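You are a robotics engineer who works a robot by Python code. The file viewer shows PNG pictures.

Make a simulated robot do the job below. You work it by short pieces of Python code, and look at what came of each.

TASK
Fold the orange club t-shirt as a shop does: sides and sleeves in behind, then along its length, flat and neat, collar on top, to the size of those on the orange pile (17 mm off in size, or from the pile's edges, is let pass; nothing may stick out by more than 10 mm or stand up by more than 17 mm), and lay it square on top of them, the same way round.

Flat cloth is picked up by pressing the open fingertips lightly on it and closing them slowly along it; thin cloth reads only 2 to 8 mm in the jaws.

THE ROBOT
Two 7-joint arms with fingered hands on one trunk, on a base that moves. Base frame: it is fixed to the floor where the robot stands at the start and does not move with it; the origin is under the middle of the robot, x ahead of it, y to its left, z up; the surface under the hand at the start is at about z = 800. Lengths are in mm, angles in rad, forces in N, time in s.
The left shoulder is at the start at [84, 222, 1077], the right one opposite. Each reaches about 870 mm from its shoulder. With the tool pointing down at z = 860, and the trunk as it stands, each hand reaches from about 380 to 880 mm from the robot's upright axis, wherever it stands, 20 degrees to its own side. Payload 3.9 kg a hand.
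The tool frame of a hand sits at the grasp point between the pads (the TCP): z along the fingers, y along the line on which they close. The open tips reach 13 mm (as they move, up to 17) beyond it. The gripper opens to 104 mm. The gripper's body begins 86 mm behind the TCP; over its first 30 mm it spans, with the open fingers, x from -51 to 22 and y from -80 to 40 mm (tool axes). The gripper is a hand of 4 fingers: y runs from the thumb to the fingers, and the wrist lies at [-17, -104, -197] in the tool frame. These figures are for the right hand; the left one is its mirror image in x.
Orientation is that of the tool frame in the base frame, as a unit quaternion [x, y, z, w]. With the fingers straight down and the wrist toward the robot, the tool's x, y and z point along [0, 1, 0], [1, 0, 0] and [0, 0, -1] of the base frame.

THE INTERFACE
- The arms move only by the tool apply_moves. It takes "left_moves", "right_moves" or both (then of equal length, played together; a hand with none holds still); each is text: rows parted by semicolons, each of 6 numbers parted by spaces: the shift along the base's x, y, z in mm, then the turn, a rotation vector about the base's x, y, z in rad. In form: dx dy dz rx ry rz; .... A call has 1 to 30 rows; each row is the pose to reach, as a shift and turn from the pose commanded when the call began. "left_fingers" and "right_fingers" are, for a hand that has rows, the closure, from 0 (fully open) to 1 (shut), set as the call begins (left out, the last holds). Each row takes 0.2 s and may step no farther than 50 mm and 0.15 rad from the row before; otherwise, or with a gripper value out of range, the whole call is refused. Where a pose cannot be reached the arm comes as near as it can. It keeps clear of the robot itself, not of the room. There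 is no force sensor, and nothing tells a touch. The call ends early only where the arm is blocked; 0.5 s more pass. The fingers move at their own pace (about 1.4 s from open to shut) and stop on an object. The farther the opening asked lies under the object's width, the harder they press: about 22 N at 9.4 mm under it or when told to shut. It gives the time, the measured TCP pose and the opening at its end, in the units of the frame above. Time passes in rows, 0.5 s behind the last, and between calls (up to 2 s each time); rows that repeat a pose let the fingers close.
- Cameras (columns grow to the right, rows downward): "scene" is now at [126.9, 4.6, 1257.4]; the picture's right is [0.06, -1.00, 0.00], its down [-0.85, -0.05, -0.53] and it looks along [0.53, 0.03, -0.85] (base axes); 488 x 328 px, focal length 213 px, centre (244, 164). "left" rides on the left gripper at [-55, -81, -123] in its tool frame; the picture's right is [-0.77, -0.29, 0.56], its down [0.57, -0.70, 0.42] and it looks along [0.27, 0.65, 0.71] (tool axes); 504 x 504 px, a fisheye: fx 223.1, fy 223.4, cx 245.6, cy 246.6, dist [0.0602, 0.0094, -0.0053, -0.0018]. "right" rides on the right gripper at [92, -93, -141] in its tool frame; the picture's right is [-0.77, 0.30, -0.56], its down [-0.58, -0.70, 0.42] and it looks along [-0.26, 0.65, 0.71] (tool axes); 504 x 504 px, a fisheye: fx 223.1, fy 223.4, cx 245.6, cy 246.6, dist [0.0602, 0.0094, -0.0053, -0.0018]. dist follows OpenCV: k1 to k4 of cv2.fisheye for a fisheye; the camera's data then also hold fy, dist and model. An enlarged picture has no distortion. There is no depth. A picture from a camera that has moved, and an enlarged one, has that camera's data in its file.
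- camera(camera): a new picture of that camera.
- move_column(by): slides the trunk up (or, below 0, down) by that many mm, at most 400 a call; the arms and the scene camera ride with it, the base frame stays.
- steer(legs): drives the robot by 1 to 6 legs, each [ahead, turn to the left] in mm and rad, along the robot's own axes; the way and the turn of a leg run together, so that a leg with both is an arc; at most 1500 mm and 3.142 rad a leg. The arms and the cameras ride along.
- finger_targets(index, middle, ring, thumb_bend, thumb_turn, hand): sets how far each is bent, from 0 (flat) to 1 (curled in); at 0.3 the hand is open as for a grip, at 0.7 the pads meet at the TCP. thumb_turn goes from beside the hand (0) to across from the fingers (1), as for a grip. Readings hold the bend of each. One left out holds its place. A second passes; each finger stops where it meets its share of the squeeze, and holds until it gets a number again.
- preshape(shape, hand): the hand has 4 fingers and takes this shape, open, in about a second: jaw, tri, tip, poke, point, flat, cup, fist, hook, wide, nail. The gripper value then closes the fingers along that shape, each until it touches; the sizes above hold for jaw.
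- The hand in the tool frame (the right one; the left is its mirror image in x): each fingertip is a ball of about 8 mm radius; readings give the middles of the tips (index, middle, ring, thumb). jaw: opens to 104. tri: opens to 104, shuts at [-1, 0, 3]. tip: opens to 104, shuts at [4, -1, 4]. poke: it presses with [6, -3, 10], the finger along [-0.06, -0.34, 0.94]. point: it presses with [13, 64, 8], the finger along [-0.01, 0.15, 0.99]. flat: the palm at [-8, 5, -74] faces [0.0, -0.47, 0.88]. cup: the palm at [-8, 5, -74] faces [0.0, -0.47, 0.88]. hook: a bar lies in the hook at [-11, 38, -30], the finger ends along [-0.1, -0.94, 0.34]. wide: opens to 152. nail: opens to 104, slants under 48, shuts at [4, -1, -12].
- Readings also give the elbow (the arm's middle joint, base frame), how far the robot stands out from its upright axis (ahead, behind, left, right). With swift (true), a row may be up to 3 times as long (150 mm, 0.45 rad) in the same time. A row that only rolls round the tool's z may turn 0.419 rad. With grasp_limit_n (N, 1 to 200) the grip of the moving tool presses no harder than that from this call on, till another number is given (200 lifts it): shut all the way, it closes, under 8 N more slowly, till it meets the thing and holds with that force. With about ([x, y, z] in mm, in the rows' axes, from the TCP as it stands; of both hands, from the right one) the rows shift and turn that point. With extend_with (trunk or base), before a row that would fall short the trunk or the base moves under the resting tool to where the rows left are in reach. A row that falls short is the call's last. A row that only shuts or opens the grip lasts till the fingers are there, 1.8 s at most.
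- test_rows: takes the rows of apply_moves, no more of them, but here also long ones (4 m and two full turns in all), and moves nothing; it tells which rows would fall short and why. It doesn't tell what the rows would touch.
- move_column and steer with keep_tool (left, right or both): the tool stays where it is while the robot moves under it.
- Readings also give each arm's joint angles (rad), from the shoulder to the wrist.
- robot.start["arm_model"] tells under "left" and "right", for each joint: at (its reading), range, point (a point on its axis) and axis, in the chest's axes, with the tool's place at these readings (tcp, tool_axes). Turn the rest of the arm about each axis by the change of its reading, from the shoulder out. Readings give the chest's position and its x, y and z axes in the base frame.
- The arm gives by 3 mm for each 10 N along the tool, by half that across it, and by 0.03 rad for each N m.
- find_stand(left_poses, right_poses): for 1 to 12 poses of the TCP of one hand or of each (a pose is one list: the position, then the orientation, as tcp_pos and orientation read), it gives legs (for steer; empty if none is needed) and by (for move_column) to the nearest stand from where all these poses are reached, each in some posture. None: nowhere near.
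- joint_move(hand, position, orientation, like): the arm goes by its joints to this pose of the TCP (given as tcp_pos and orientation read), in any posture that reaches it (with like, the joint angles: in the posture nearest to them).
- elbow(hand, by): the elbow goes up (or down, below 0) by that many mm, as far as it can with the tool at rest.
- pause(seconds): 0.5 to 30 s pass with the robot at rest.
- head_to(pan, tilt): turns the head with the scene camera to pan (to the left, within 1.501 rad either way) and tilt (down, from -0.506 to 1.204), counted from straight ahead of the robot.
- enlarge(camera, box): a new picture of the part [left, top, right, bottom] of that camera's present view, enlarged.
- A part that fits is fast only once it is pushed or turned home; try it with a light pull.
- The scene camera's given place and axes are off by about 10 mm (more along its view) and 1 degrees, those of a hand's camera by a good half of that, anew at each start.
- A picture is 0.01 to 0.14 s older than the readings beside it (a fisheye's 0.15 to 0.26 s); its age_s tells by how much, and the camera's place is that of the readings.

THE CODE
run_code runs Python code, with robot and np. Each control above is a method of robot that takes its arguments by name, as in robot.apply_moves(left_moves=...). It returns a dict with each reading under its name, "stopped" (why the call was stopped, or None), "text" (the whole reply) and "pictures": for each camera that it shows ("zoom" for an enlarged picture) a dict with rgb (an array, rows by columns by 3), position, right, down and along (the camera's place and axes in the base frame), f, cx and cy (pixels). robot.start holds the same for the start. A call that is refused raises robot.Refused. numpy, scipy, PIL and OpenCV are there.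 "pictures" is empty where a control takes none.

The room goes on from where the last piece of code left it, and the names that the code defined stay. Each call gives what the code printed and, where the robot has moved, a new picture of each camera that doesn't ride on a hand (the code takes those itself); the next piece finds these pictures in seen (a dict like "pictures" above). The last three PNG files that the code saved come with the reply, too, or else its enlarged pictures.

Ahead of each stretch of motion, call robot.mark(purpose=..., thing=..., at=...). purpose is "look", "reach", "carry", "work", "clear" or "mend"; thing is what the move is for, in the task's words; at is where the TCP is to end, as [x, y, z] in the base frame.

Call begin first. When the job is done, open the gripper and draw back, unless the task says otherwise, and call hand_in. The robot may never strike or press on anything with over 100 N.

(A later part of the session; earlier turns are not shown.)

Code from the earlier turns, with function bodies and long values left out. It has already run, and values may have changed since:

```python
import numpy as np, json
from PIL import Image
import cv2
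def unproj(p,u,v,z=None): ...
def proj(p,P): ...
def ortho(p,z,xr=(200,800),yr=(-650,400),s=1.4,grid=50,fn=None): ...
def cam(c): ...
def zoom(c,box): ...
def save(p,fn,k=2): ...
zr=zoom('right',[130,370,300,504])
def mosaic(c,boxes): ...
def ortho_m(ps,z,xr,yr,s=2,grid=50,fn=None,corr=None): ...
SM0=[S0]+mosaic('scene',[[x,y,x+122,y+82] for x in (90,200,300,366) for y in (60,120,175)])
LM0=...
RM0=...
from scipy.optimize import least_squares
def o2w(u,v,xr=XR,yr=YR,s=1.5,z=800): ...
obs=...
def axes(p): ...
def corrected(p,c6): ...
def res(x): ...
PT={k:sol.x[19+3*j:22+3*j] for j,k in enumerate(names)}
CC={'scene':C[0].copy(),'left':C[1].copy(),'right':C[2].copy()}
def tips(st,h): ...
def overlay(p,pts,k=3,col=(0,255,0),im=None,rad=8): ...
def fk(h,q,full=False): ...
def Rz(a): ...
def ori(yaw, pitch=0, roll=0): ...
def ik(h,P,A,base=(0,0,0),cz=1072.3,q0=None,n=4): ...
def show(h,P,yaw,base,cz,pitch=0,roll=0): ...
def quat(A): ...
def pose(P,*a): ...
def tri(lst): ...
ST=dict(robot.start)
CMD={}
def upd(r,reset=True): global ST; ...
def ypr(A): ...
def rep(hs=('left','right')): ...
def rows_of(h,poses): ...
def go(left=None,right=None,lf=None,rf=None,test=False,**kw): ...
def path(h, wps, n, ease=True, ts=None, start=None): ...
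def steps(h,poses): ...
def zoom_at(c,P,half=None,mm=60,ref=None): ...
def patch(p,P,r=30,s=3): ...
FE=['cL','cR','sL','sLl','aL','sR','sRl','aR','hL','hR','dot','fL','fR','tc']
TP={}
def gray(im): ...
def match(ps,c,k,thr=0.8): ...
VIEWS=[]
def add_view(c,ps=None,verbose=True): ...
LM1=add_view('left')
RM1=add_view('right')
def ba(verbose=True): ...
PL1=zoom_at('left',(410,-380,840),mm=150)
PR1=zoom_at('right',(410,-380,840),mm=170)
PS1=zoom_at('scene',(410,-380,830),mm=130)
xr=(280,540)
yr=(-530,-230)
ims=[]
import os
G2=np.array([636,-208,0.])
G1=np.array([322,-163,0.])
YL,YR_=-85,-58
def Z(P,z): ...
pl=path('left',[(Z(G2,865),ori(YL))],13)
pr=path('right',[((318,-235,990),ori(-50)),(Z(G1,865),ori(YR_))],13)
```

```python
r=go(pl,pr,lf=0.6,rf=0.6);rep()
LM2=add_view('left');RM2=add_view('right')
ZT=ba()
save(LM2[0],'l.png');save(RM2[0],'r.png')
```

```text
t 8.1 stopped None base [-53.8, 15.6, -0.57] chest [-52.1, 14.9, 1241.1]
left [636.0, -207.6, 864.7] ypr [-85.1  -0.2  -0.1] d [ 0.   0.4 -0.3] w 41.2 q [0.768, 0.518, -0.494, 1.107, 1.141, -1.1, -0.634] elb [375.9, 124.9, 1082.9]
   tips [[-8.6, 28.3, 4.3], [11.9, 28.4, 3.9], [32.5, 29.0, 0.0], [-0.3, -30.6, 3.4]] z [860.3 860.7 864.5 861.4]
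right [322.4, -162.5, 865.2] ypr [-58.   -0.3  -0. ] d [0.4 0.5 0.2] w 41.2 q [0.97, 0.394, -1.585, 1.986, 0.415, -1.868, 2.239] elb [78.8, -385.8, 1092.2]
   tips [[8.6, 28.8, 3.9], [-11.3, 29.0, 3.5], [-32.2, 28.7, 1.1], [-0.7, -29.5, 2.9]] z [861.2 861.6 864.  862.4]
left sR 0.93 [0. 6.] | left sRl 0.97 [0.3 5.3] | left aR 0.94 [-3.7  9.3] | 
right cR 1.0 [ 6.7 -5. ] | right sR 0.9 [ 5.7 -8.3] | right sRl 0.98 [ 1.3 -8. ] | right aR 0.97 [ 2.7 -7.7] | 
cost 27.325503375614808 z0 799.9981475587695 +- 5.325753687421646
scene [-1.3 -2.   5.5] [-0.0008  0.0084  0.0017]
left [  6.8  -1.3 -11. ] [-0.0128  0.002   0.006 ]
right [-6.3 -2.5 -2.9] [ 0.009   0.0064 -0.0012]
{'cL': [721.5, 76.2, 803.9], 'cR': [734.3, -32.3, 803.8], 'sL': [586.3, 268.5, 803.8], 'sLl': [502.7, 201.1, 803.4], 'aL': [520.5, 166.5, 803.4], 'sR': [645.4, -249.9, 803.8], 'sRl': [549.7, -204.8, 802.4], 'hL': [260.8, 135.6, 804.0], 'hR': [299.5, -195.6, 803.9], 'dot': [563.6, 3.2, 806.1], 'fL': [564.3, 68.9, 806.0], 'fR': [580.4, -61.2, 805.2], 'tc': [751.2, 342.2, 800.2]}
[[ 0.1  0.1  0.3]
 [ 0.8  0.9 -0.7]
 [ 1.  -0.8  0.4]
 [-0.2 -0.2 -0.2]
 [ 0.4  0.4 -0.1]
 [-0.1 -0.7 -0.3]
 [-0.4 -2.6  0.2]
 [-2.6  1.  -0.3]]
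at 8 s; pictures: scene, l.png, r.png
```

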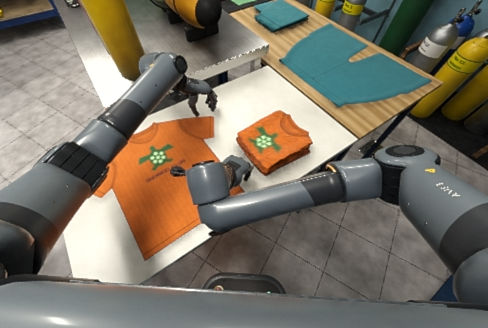

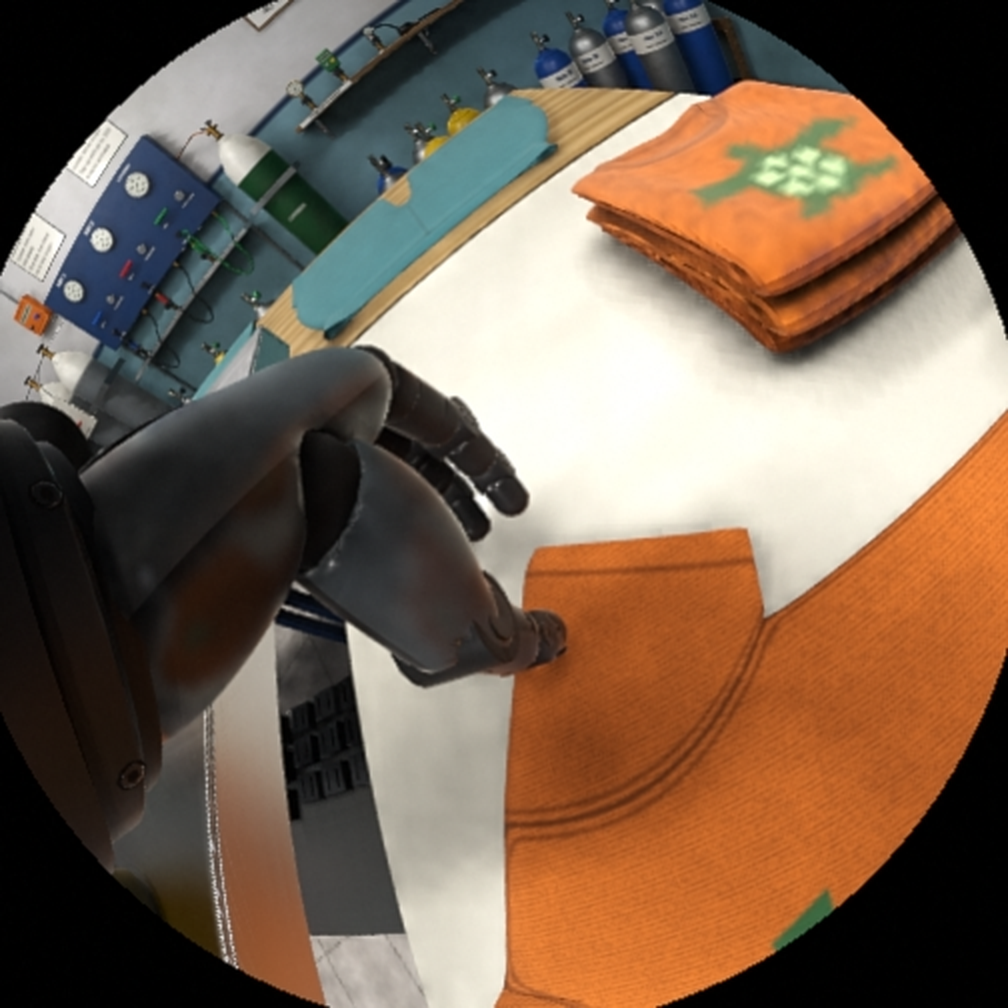

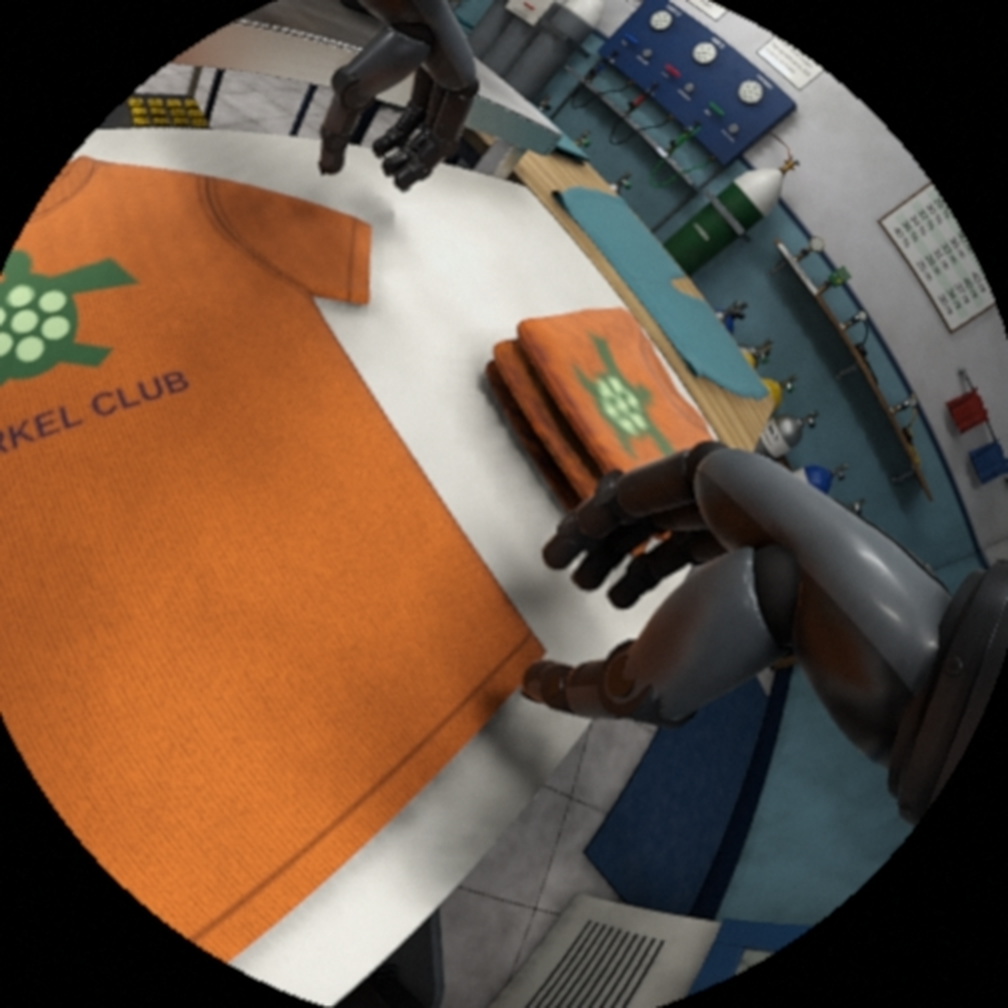

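```python
def tipview(h,zland=None,mm=75,k=1.5):
    ref=cam(h);T=tips(ST,h);c=T.mean(0)
    if zland is not None: c=(c+Z(c,zland))/2
    z=zoom_at(h,c,mm=mm,ref=ref);q=corrected(z,CC[h])
    im=overlay(q,T,k,(0,255,0))
    if zland is not None: im=overlay(q,[Z(t,zland) for t in T],k,(0,0,255),im,rad=3)
    return im
Image.fromarray(np.hstack([tipview('left',804),tipview('right',804)])).save('a.png')
z=zoom('scene',[170,70,290,150]);q=corrected(z,CC['scene']);Image.fromarray(overlay(q,np.vstack([tips(ST,'left'),tips(ST,'right')]),2.5)).save('b.png')
```

```text
at 8 s; pictures: a.png, b.png
```

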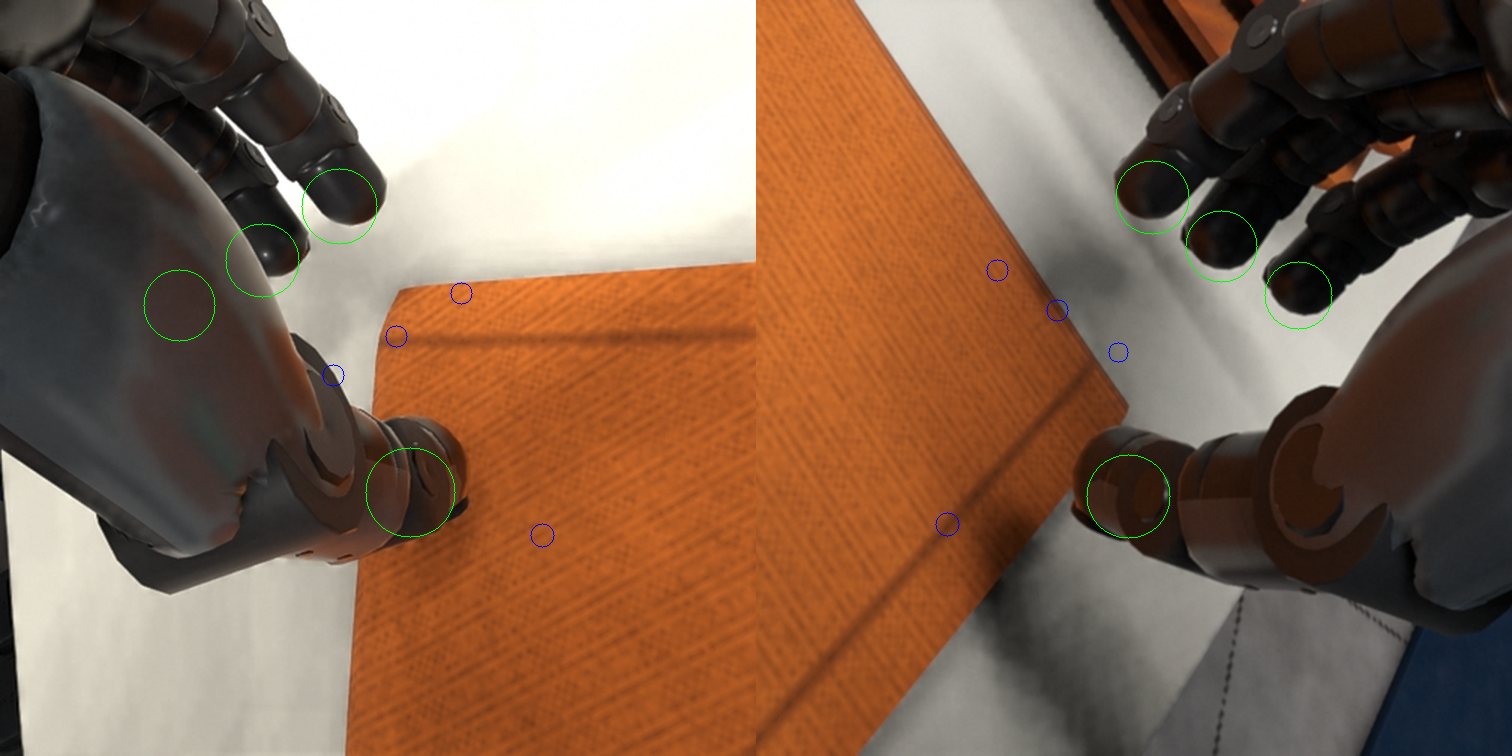

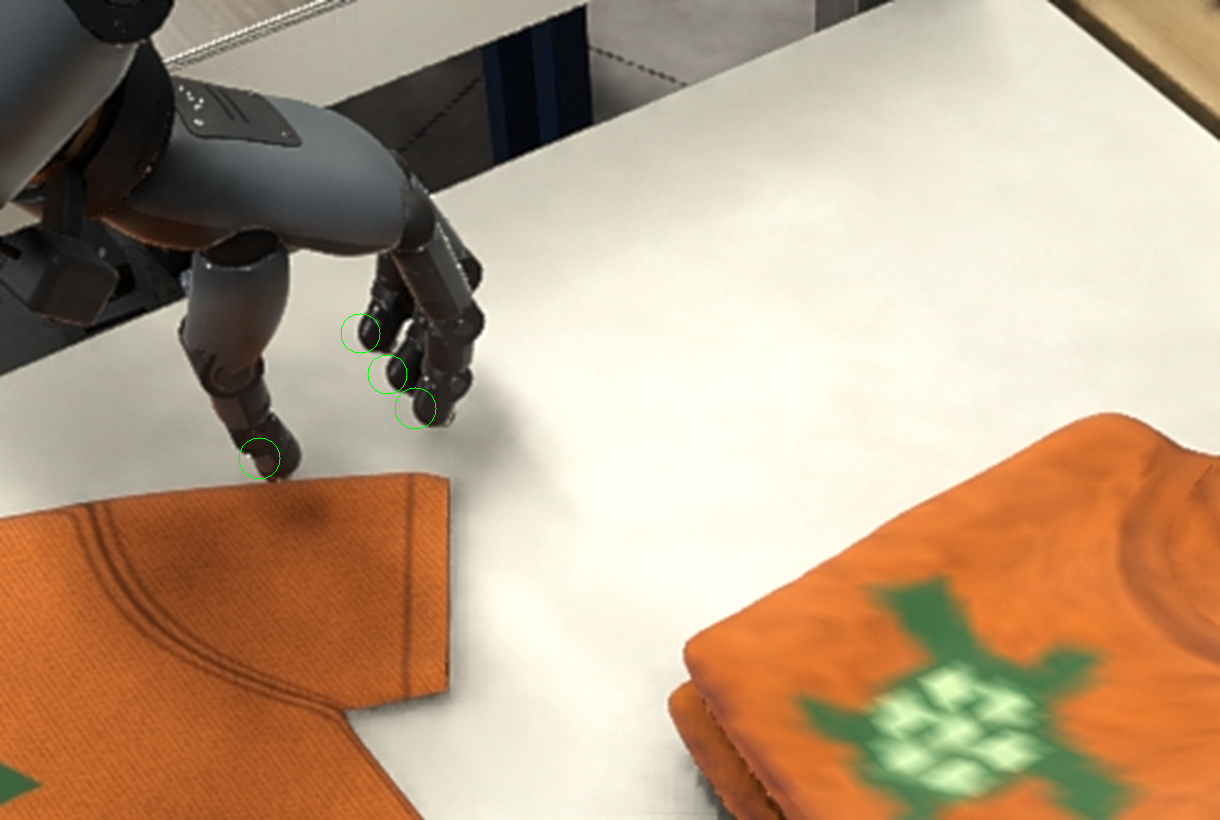

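```python
G2=np.array([635,-201,0.]);G1=np.array([322,-160,0.])
robot.mark(purpose='reach',thing='orange club t-shirt (right sleeve and hem corner)',at=[635,-201,812])
r=go(path('left',[(Z(G2,817),ori(YL))],4),path('right',[(Z(G1,817),ori(YR_))],4));rep()
print(ST['left_bend'],ST['right_bend'])
Image.fromarray(np.hstack([tipview('left',804,mm=55),tipview('right',804,mm=55)])).save('a.png')
def crossview(h,mm=45):
    o='left' if h=='right' else 'right'
    return zoom_at(o,np.array(ST[h+'_tcp_pos']),mm=mm)
save(crossview('left'),'b.png',2)
```

```text
t 9.4 stopped None base [-53.8, 15.6, -0.57] chest [-52.0, 14.9, 1240.9]
left [635.6, -201.0, 817.1] ypr [-85.1  -0.3   0. ] d [0.6 0.  0.1] w 41.2 q [0.754, 0.473, -0.506, 0.986, 1.154, -1.021, -0.73] elb [368.8, 116.2, 1074.1]
   tips [[-8.6, 28.3, 4.3], [11.9, 28.4, 3.9], [32.5, 29.0, 0.0], [-0.3, -30.6, 3.4]] z [812.6 813.  816.9 813.9]
right [322.7, -159.6, 817.1] ypr [-57.8  -0.2   0.1] d [0.7 0.4 0.1] w 41.2 q [0.939, 0.356, -1.665, 1.873, 0.368, -1.773, 2.272] elb [76.9, -376.1, 1079.0]
   tips [[8.6, 28.8, 3.9], [-11.3, 29.0, 3.5], [-32.2, 28.7, 1.1], [-0.7, -29.5, 2.9]] z [813.1 813.5 815.9 814.3]
[0.54, 0.54, 0.54, 0.54, 1.0] [0.54, 0.54, 0.54, 0.55, 1.0]
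at 10 s; pictures: scene, a.png, b.png
```

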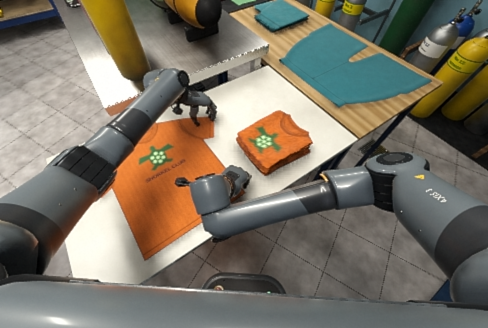

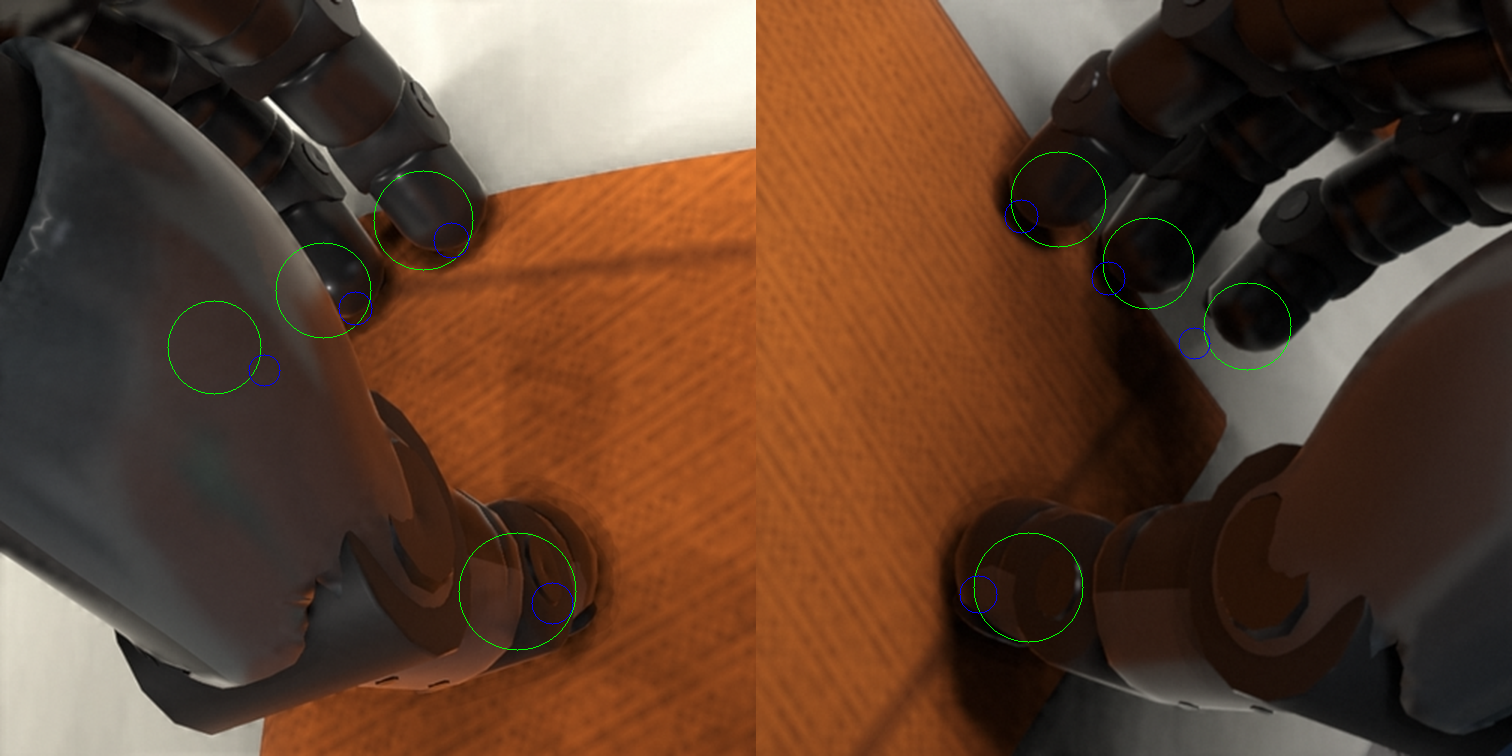

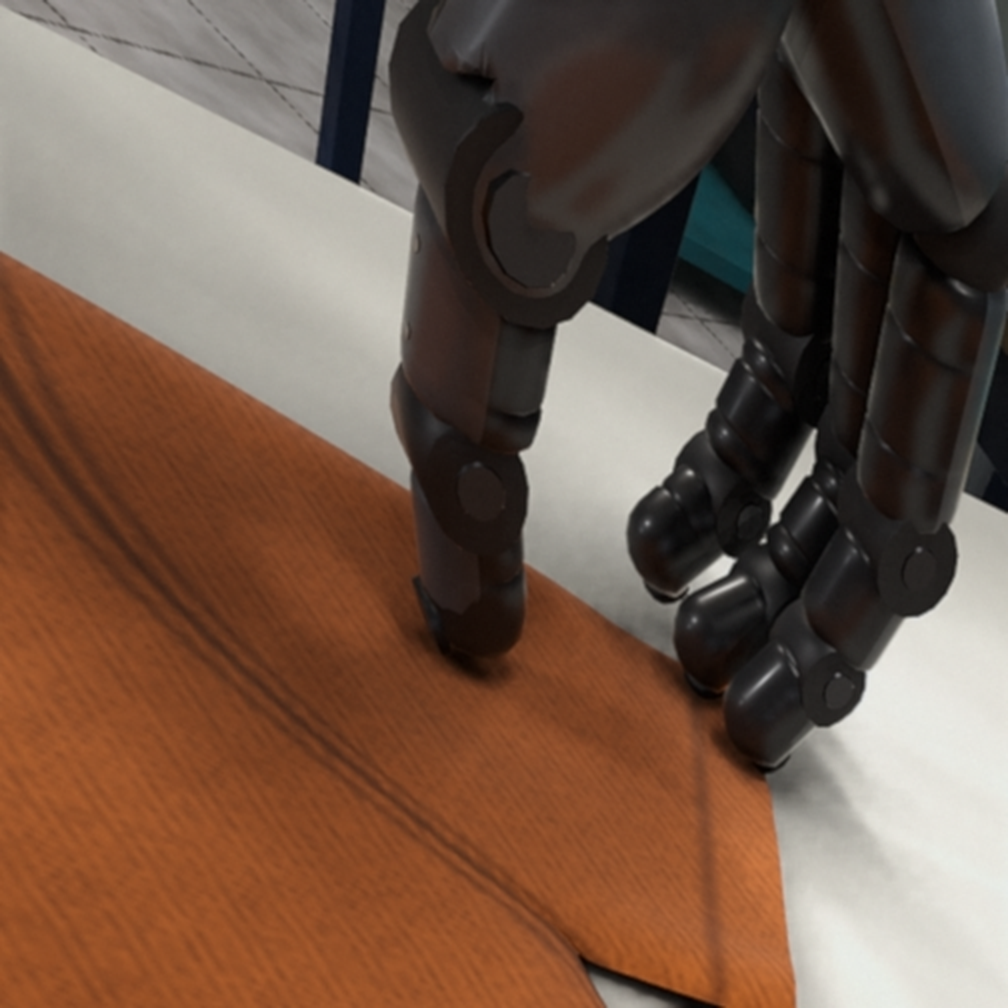

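```python
G2=np.array([635,-200,0.]);G1=np.array([321,-157,0.])
r=go([(Z(G2,814),ori(YL)),(Z(G2,812),ori(YL))],[(Z(G1,814),ori(YR_)),(Z(G1,812),ori(YR_))]);rep()
save(crossview('left',35),'b.png',2)
```

```text
t 10.5 stopped None base [-53.8, 15.6, -0.57] chest [-52.9, 15.1, 1241.1]
left [635.4, -200.4, 814.5] ypr [-85.1   0.    0.1] d [ 0.4 -0.4  2.5] w 41.2 q [0.754, 0.469, -0.504, 0.976, 1.157, -1.012, -0.742] elb [368.1, 115.0, 1072.9]
   tips [[-8.6, 28.3, 4.3], [11.9, 28.4, 3.9], [32.5, 29.0, 0.0], [-0.3, -30.6, 3.4]] z [810.2 810.6 814.6 811.1]
right [321.7, -157.2, 814.5] ypr [-57.8  -0.1   0. ] d [ 0.7 -0.2  2.5] w 40.9 q [0.934, 0.349, -1.669, 1.862, 0.361, -1.77, 2.276] elb [77.0, -372.9, 1076.9]
   tips [[9.6, 28.3, 3.4], [-11.3, 29.0, 3.5], [-32.2, 28.7, 1.1], [0.0, -29.2, 2.9]] z [811.1 810.9 813.3 811.7]
at 11 s; pictures: scene, b.png
```

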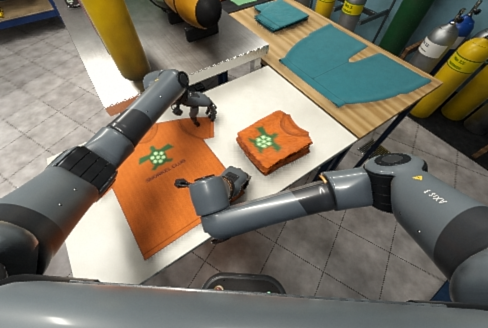

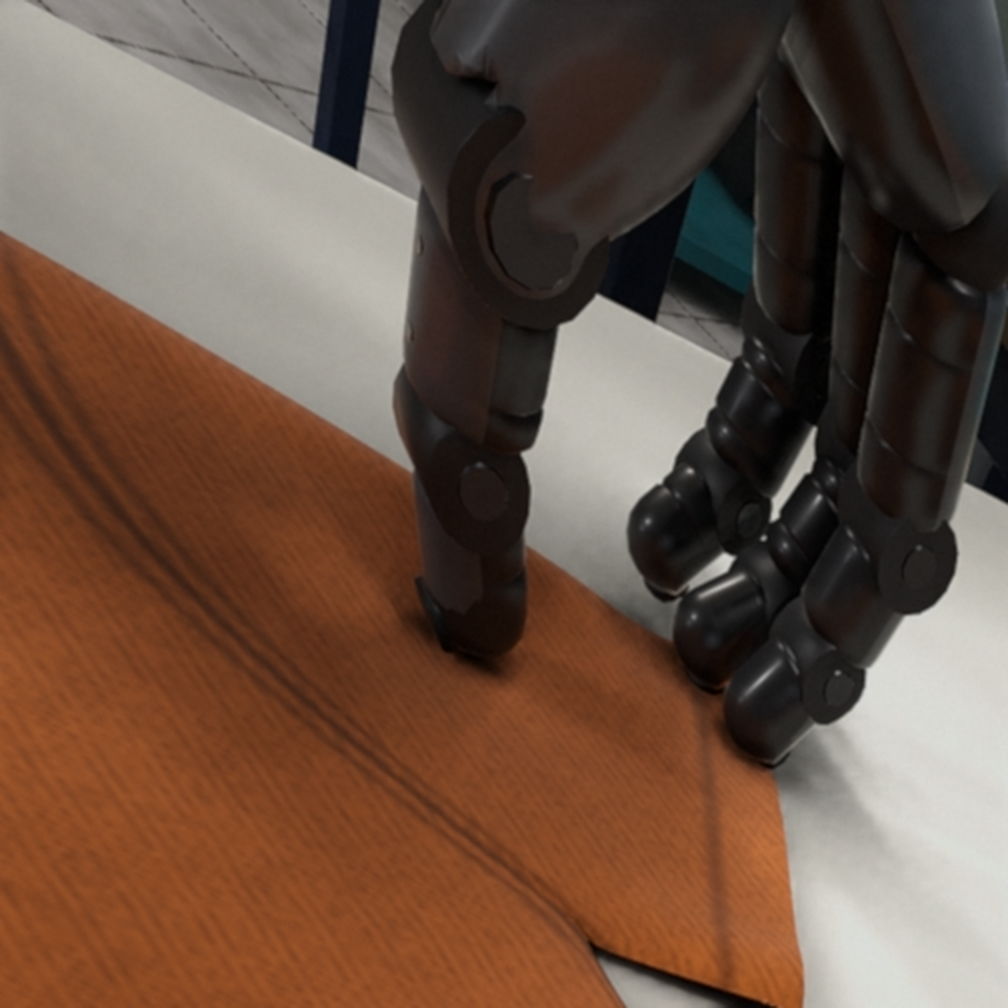

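```python
def hold(h,n=1): return [CMD[h]]*n
r=go(hold('left',4),hold('right',4),lf=1,rf=1,grasp_limit_n=7);rep()
save(crossview('left',35),'b.png',2)
Image.fromarray(np.hstack([tipview('left',None,mm=55),tipview('right',None,mm=55)])).save('a.png')
```

```text
t 11.9 stopped None base [-53.8, 15.6, -0.57] chest [-53.0, 15.2, 1241.0]
left [635.6, -200.1, 814.6] ypr [-85.1   0.    0.2] d [ 0.6 -0.1  2.6] w 10.7 q [0.754, 0.469, -0.504, 0.976, 1.157, -1.012, -0.742] elb [368.1, 115.0, 1072.9]
   tips [[-7.9, 12.2, 3.3], [11.9, 12.4, 3.3], [30.5, 11.5, -0.2], [0.1, -14.7, 3.0]] z [811.3 811.3 814.9 811.6]
right [321.9, -156.6, 814.8] ypr [-57.8  -0.1   0.1] d [0.9 0.4 2.8] w 8.7 q [0.934, 0.349, -1.669, 1.862, 0.361, -1.77, 2.278] elb [77.0, -372.9, 1076.9]
   tips [[8.3, 9.6, 5.0], [-11.1, 12.8, 3.2], [-30.1, 11.7, 1.4], [-1.2, -15.5, 3.1]] z [809.8 811.6 813.3 811.7]
at 13 s; pictures: scene, b.png, a.png
```

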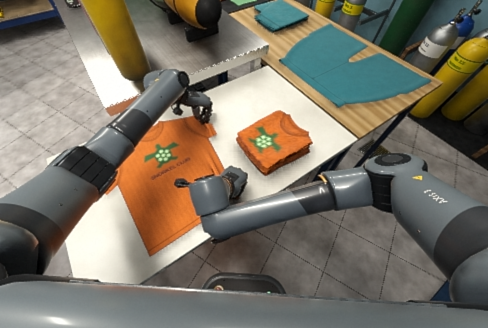

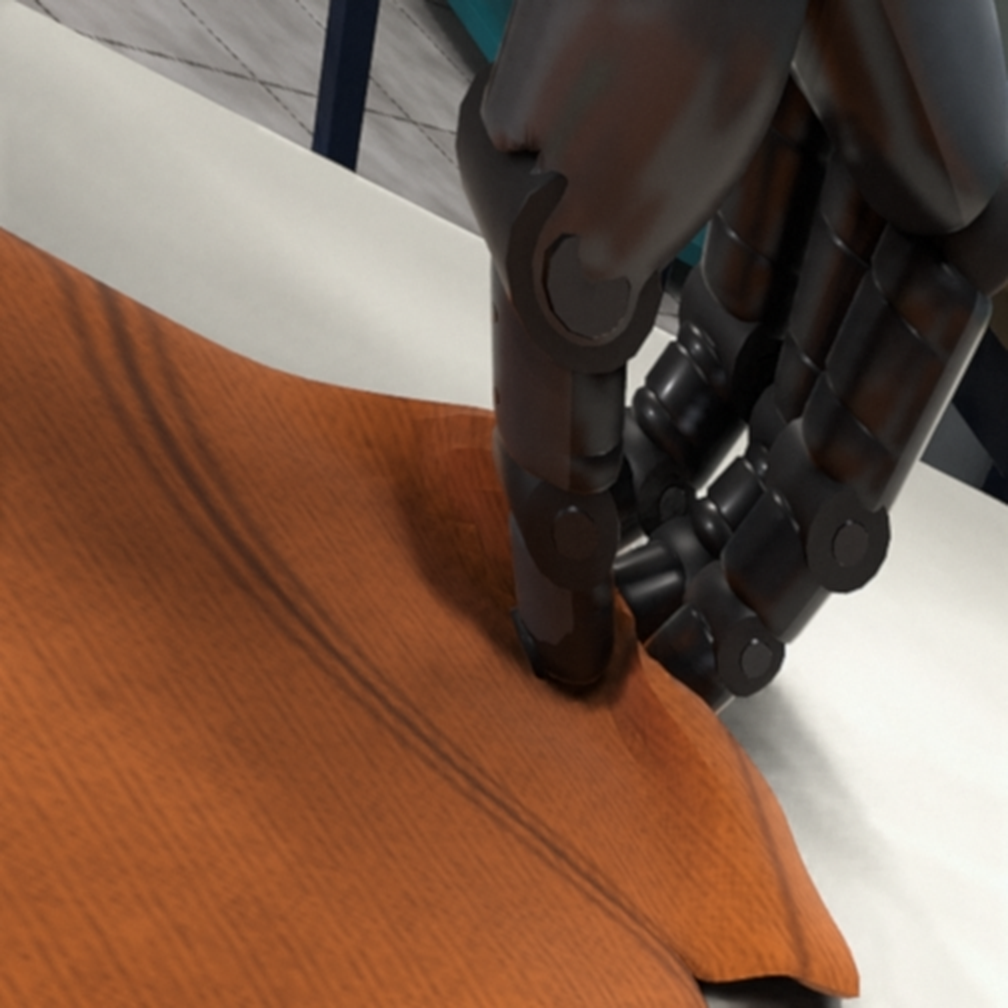

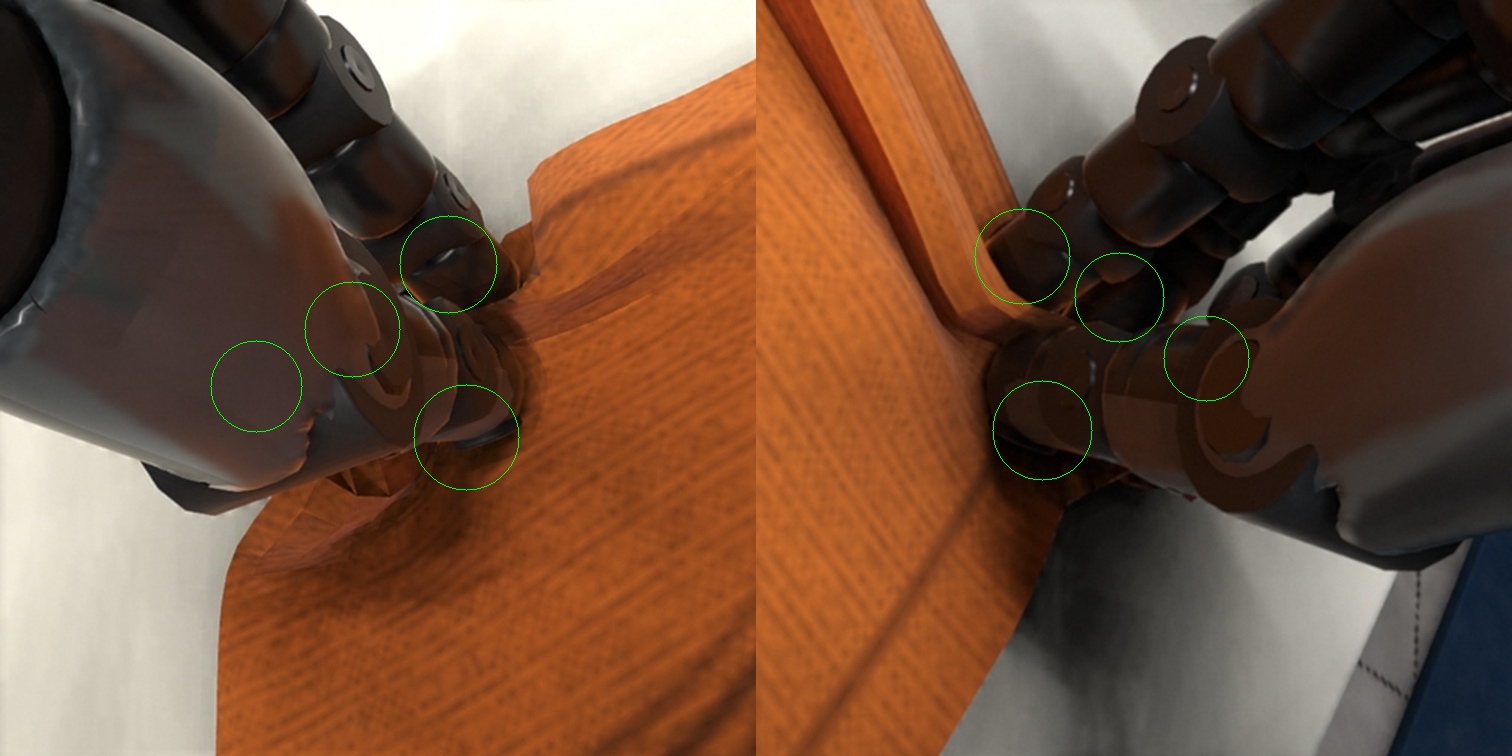

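```python
robot.mark(purpose='work',thing='orange club t-shirt (turn it face down)',at=[740,120,1300])
pl=hold('left',2)+path('left',[(Z(G2+[-4,25,0],900),ori(YL))],4)
pr=hold('right',2)+path('right',[(Z(G1+[2,22,0],880),ori(YR_))],4)
r=go(pl,pr,lf=1,rf=1,grasp_limit_n=200);rep()
save(crossview('left',110),'b.png',2)
Image.fromarray(np.hstack([tipview('left',None,mm=90),tipview('right',None,mm=90)])).save('a.png')
save(zoom('scene',[60,70,320,270]),'c.png',2.5)
```

```text
t 14.8 stopped None base [-53.8, 15.6, -0.57] chest [-52.0, 15.3, 1240.8]
left [631.7, -173.9, 899.7] ypr [-85.    0.    0.1] d [ 0.7  1.1 -0.3] w 0.0 q [0.682, 0.621, -0.429, 1.316, 1.15, -1.183, -0.569] elb [374.8, 164.8, 1079.0]
   tips [[-6.8, 3.0, 4.7], [11.4, 2.4, 5.2], [29.0, 0.1, 1.7], [0.3, -8.5, 2.7]] z [895.  894.5 898.1 897. ]
right [323.2, -134.3, 880.8] ypr [-57.8  -0.2   0.1] d [0.2 0.7 0.8] w 0.0 q [0.984, 0.314, -1.562, 1.977, 0.443, -1.937, 2.255] elb [93.0, -367.1, 1089.0]
   tips [[6.4, 4.0, 4.5], [-11.1, 2.4, 5.4], [-29.1, -0.3, -1.0], [-1.3, -11.1, 4.1]] z [876.3 875.4 881.8 876.7]
at 15 s; pictures: scene, b.png, a.png, c.png
```

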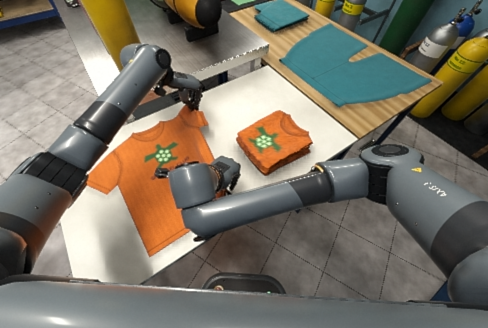

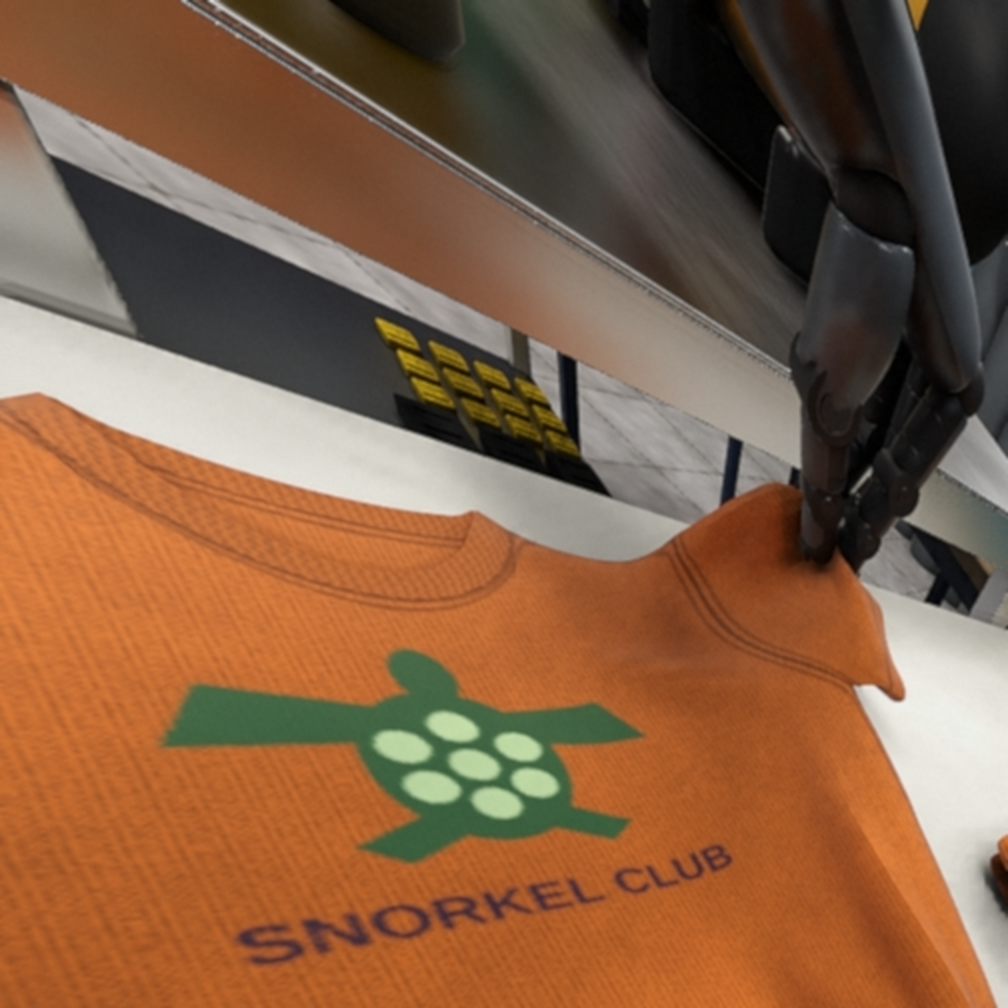

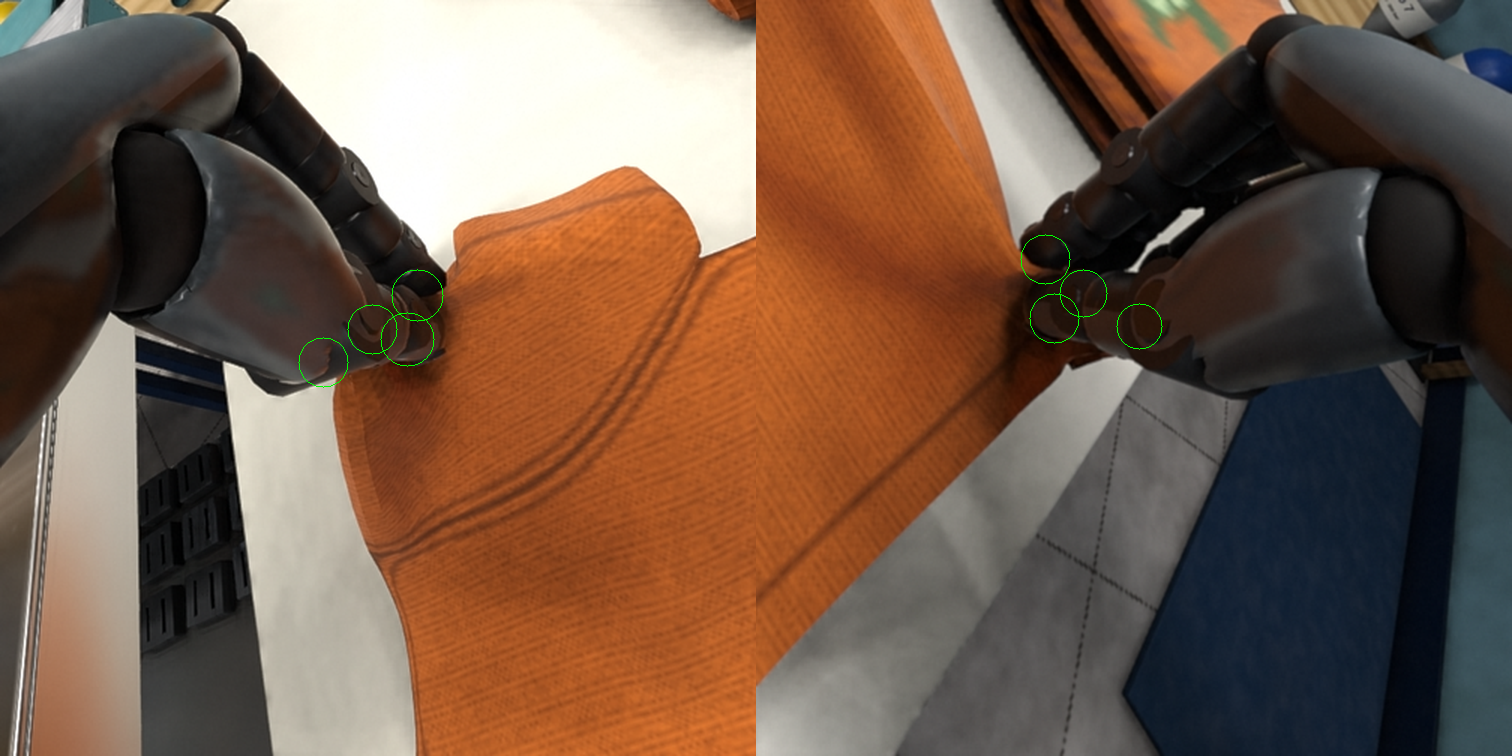

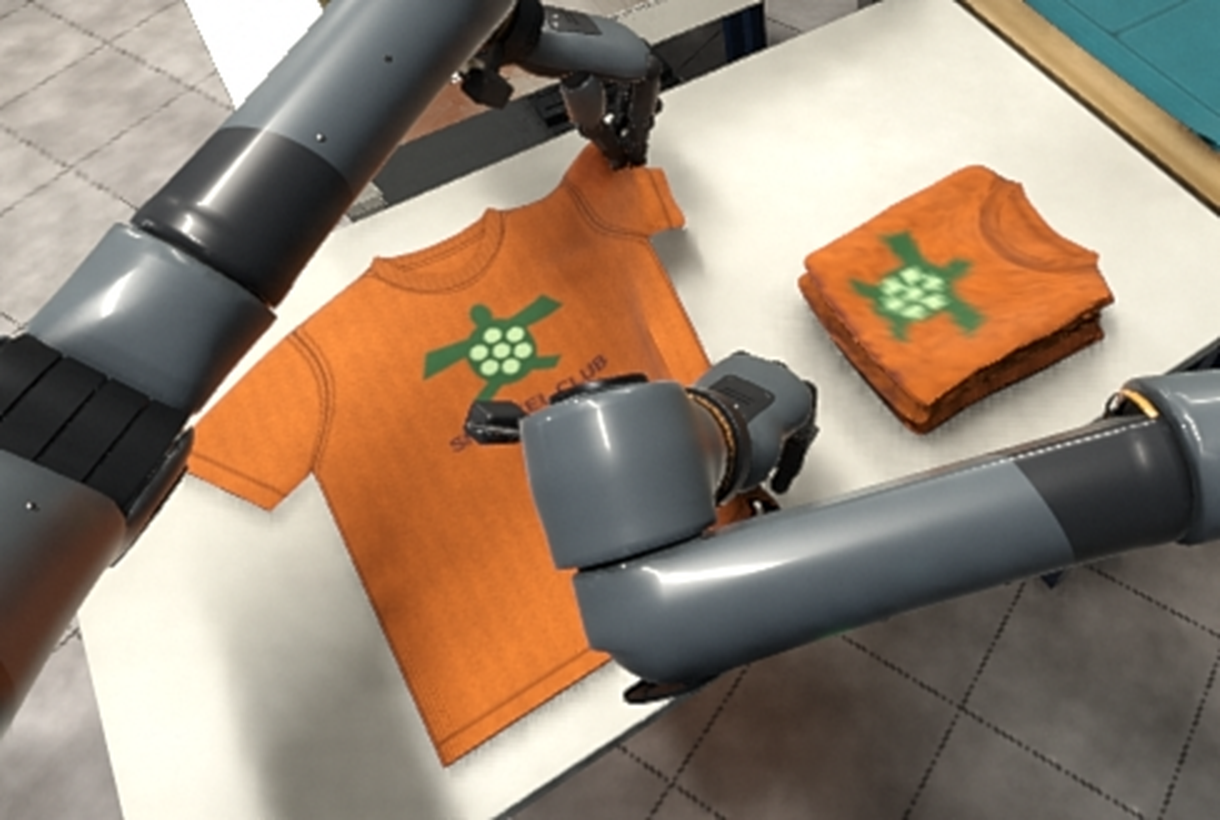

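```python
def pair(cx,cy,zl,az,du=305,dv=76,dz=None):
    # centre of the two grips, left grip height, azimuth of the shirt's length (deg)
    dz=dv if dz is None else dz
    lat=np.sqrt(max(dv**2-dz**2,0))
    u=np.array([np.cos(np.radians(az)),np.sin(np.radians(az)),0]);v=np.array([u[1],-u[0],0])
    c=np.array([cx,cy,0.]);d=u*du/2+v*lat/2
    return Z(c+d,zl),Z(c-d,zl-dz)
W=[(pair(478,-95,1010,9,dz=68),(-82,5),(-50,5)),(pair(505,-15,1140,30),(-60,15),(-28,15)),(pair(545,10,1240,62),(-30,27),(0,25)),(pair(570,-15,1290,93.5),(0,33),(30,30))]
ts=[0,.25,.52,.77,1]
pl=path('left',[(w[0][0],ori(*w[1])) for w in W],22,ts=ts);pr=path('right',[(w[0][1],ori(*w[2])) for w in W],22,ts=ts)
print(steps('left',pl),steps('right',pr));print([round(np.linalg.norm(a[0]-b[0])) for a,b in zip(pl,pr)])
print(pl[-1][0],pr[-1][0])
t=go(pl,pr,test=True)
```

```text
(np.float64(40.41119164327574), 0.11839669509345482) (np.float64(31.924733645472998), 0.11771439364728994)
[311, 312, 312, 312, 313, 314, 315, 314, 314, 314, 314, 314, 314, 315, 317, 316, 310, 307, 306, 309, 313, 314]
[ 560.69009772  137.21555676 1290.        ] [ 579.30990228 -167.21555676 1214.        ]
every row is in reach
left fingertips at the last pose, as now bent (base frame): [[566.0, 130.0, 1288.0], [566.0, 148.0, 1287.0], [562.0, 166.0, 1289.0], [556.0, 137.0, 1282.0]]
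right fingertips at the last pose, as now bent (base frame): [[581.0, -158.0, 1213.0], [590.0, -174.0, 1211.0], [594.0, -192.0, 1214.0], [574.0, -172.0, 1205.0]]
at 15 s; pictures: scene
```

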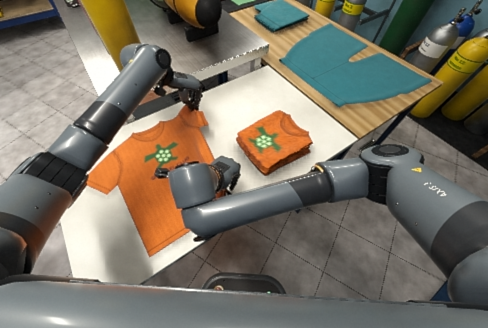

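```python
r=go(pl,pr);rep()
save(cam('scene'),'a.png',2)
r=upd(robot.steer(legs=[[0,0.62]],keep_tool='both'));rep()
save(cam('scene'),'a.png',2.5);save(cam('left'),'l.png');save(cam('right'),'r.png')
```

```text
t 21.0 stopped None base [-53.8, 15.6, -0.57] chest [-52.1, 15.2, 1242.0]
left [561.7, 137.7, 1289.8] ypr [-0.3 32.7  0.1] d [ 1.   0.5 -0.2] w 0.0 q [0.25, 0.922, 0.431, 2.506, 0.363, -1.852, 0.696] elb [326.9, 315.0, 1091.2]
   tips [[-6.8, 3.0, 4.7], [11.4, 2.4, 5.2], [29.0, 0.1, 1.7], [0.9, -9.3, 4.5]] z [1287.5 1286.7 1288.5 1281. ]
right [580.4, -167.4, 1213.4] ypr [30.  29.6 -0.1] d [ 1.1 -0.2 -0.6] w 0.0 q [1.782, 0.7, -1.51, 1.599, 1.445, -0.29, 0.463] elb [102.0, -415.2, 1348.1]
   tips [[6.4, 4.0, 4.5], [-11.8, 3.0, 4.6], [-29.1, -0.3, -1.0], [-0.9, -10.4, 4.1]] z [1211.5 1210.9 1214.2 1204.7]
t 27.9 stopped None base [-54.2, 14.9, 0.053] chest [-52.1, 14.7, 1241.6]
left [562.0, 135.6, 1289.3] ypr [ 0.1 33.  -0.4] d [0. 0. 0.] w 0.0 q [0.99, 0.702, -0.529, 2.121, 0.319, -1.593, 0.929] elb [259.1, 384.1, 1158.0]
   tips [[-6.8, 3.0, 4.7], [11.4, 2.4, 5.2], [29.0, 0.1, 1.7], [0.9, -9.3, 4.5]] z [1287.  1286.2 1287.8 1280.5]
right [580.2, -168.6, 1213.4] ypr [30.2 30.  -0.3] d [0. 0. 0.] w 0.0 q [1.456, 1.745, -1.424, 2.187, 1.03, -0.335, 0.838] elb [127.9, -466.2, 1338.9]
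   tips [[6.4, 4.0, 4.5], [-11.8, 3.0, 4.6], [-29.1, -0.3, -1.0], [-0.9, -10.4, 4.1]] z [1211.5 1211.  1214.2 1204.7]
at 29 s; pictures: scene, a.png, l.png, r.png
```

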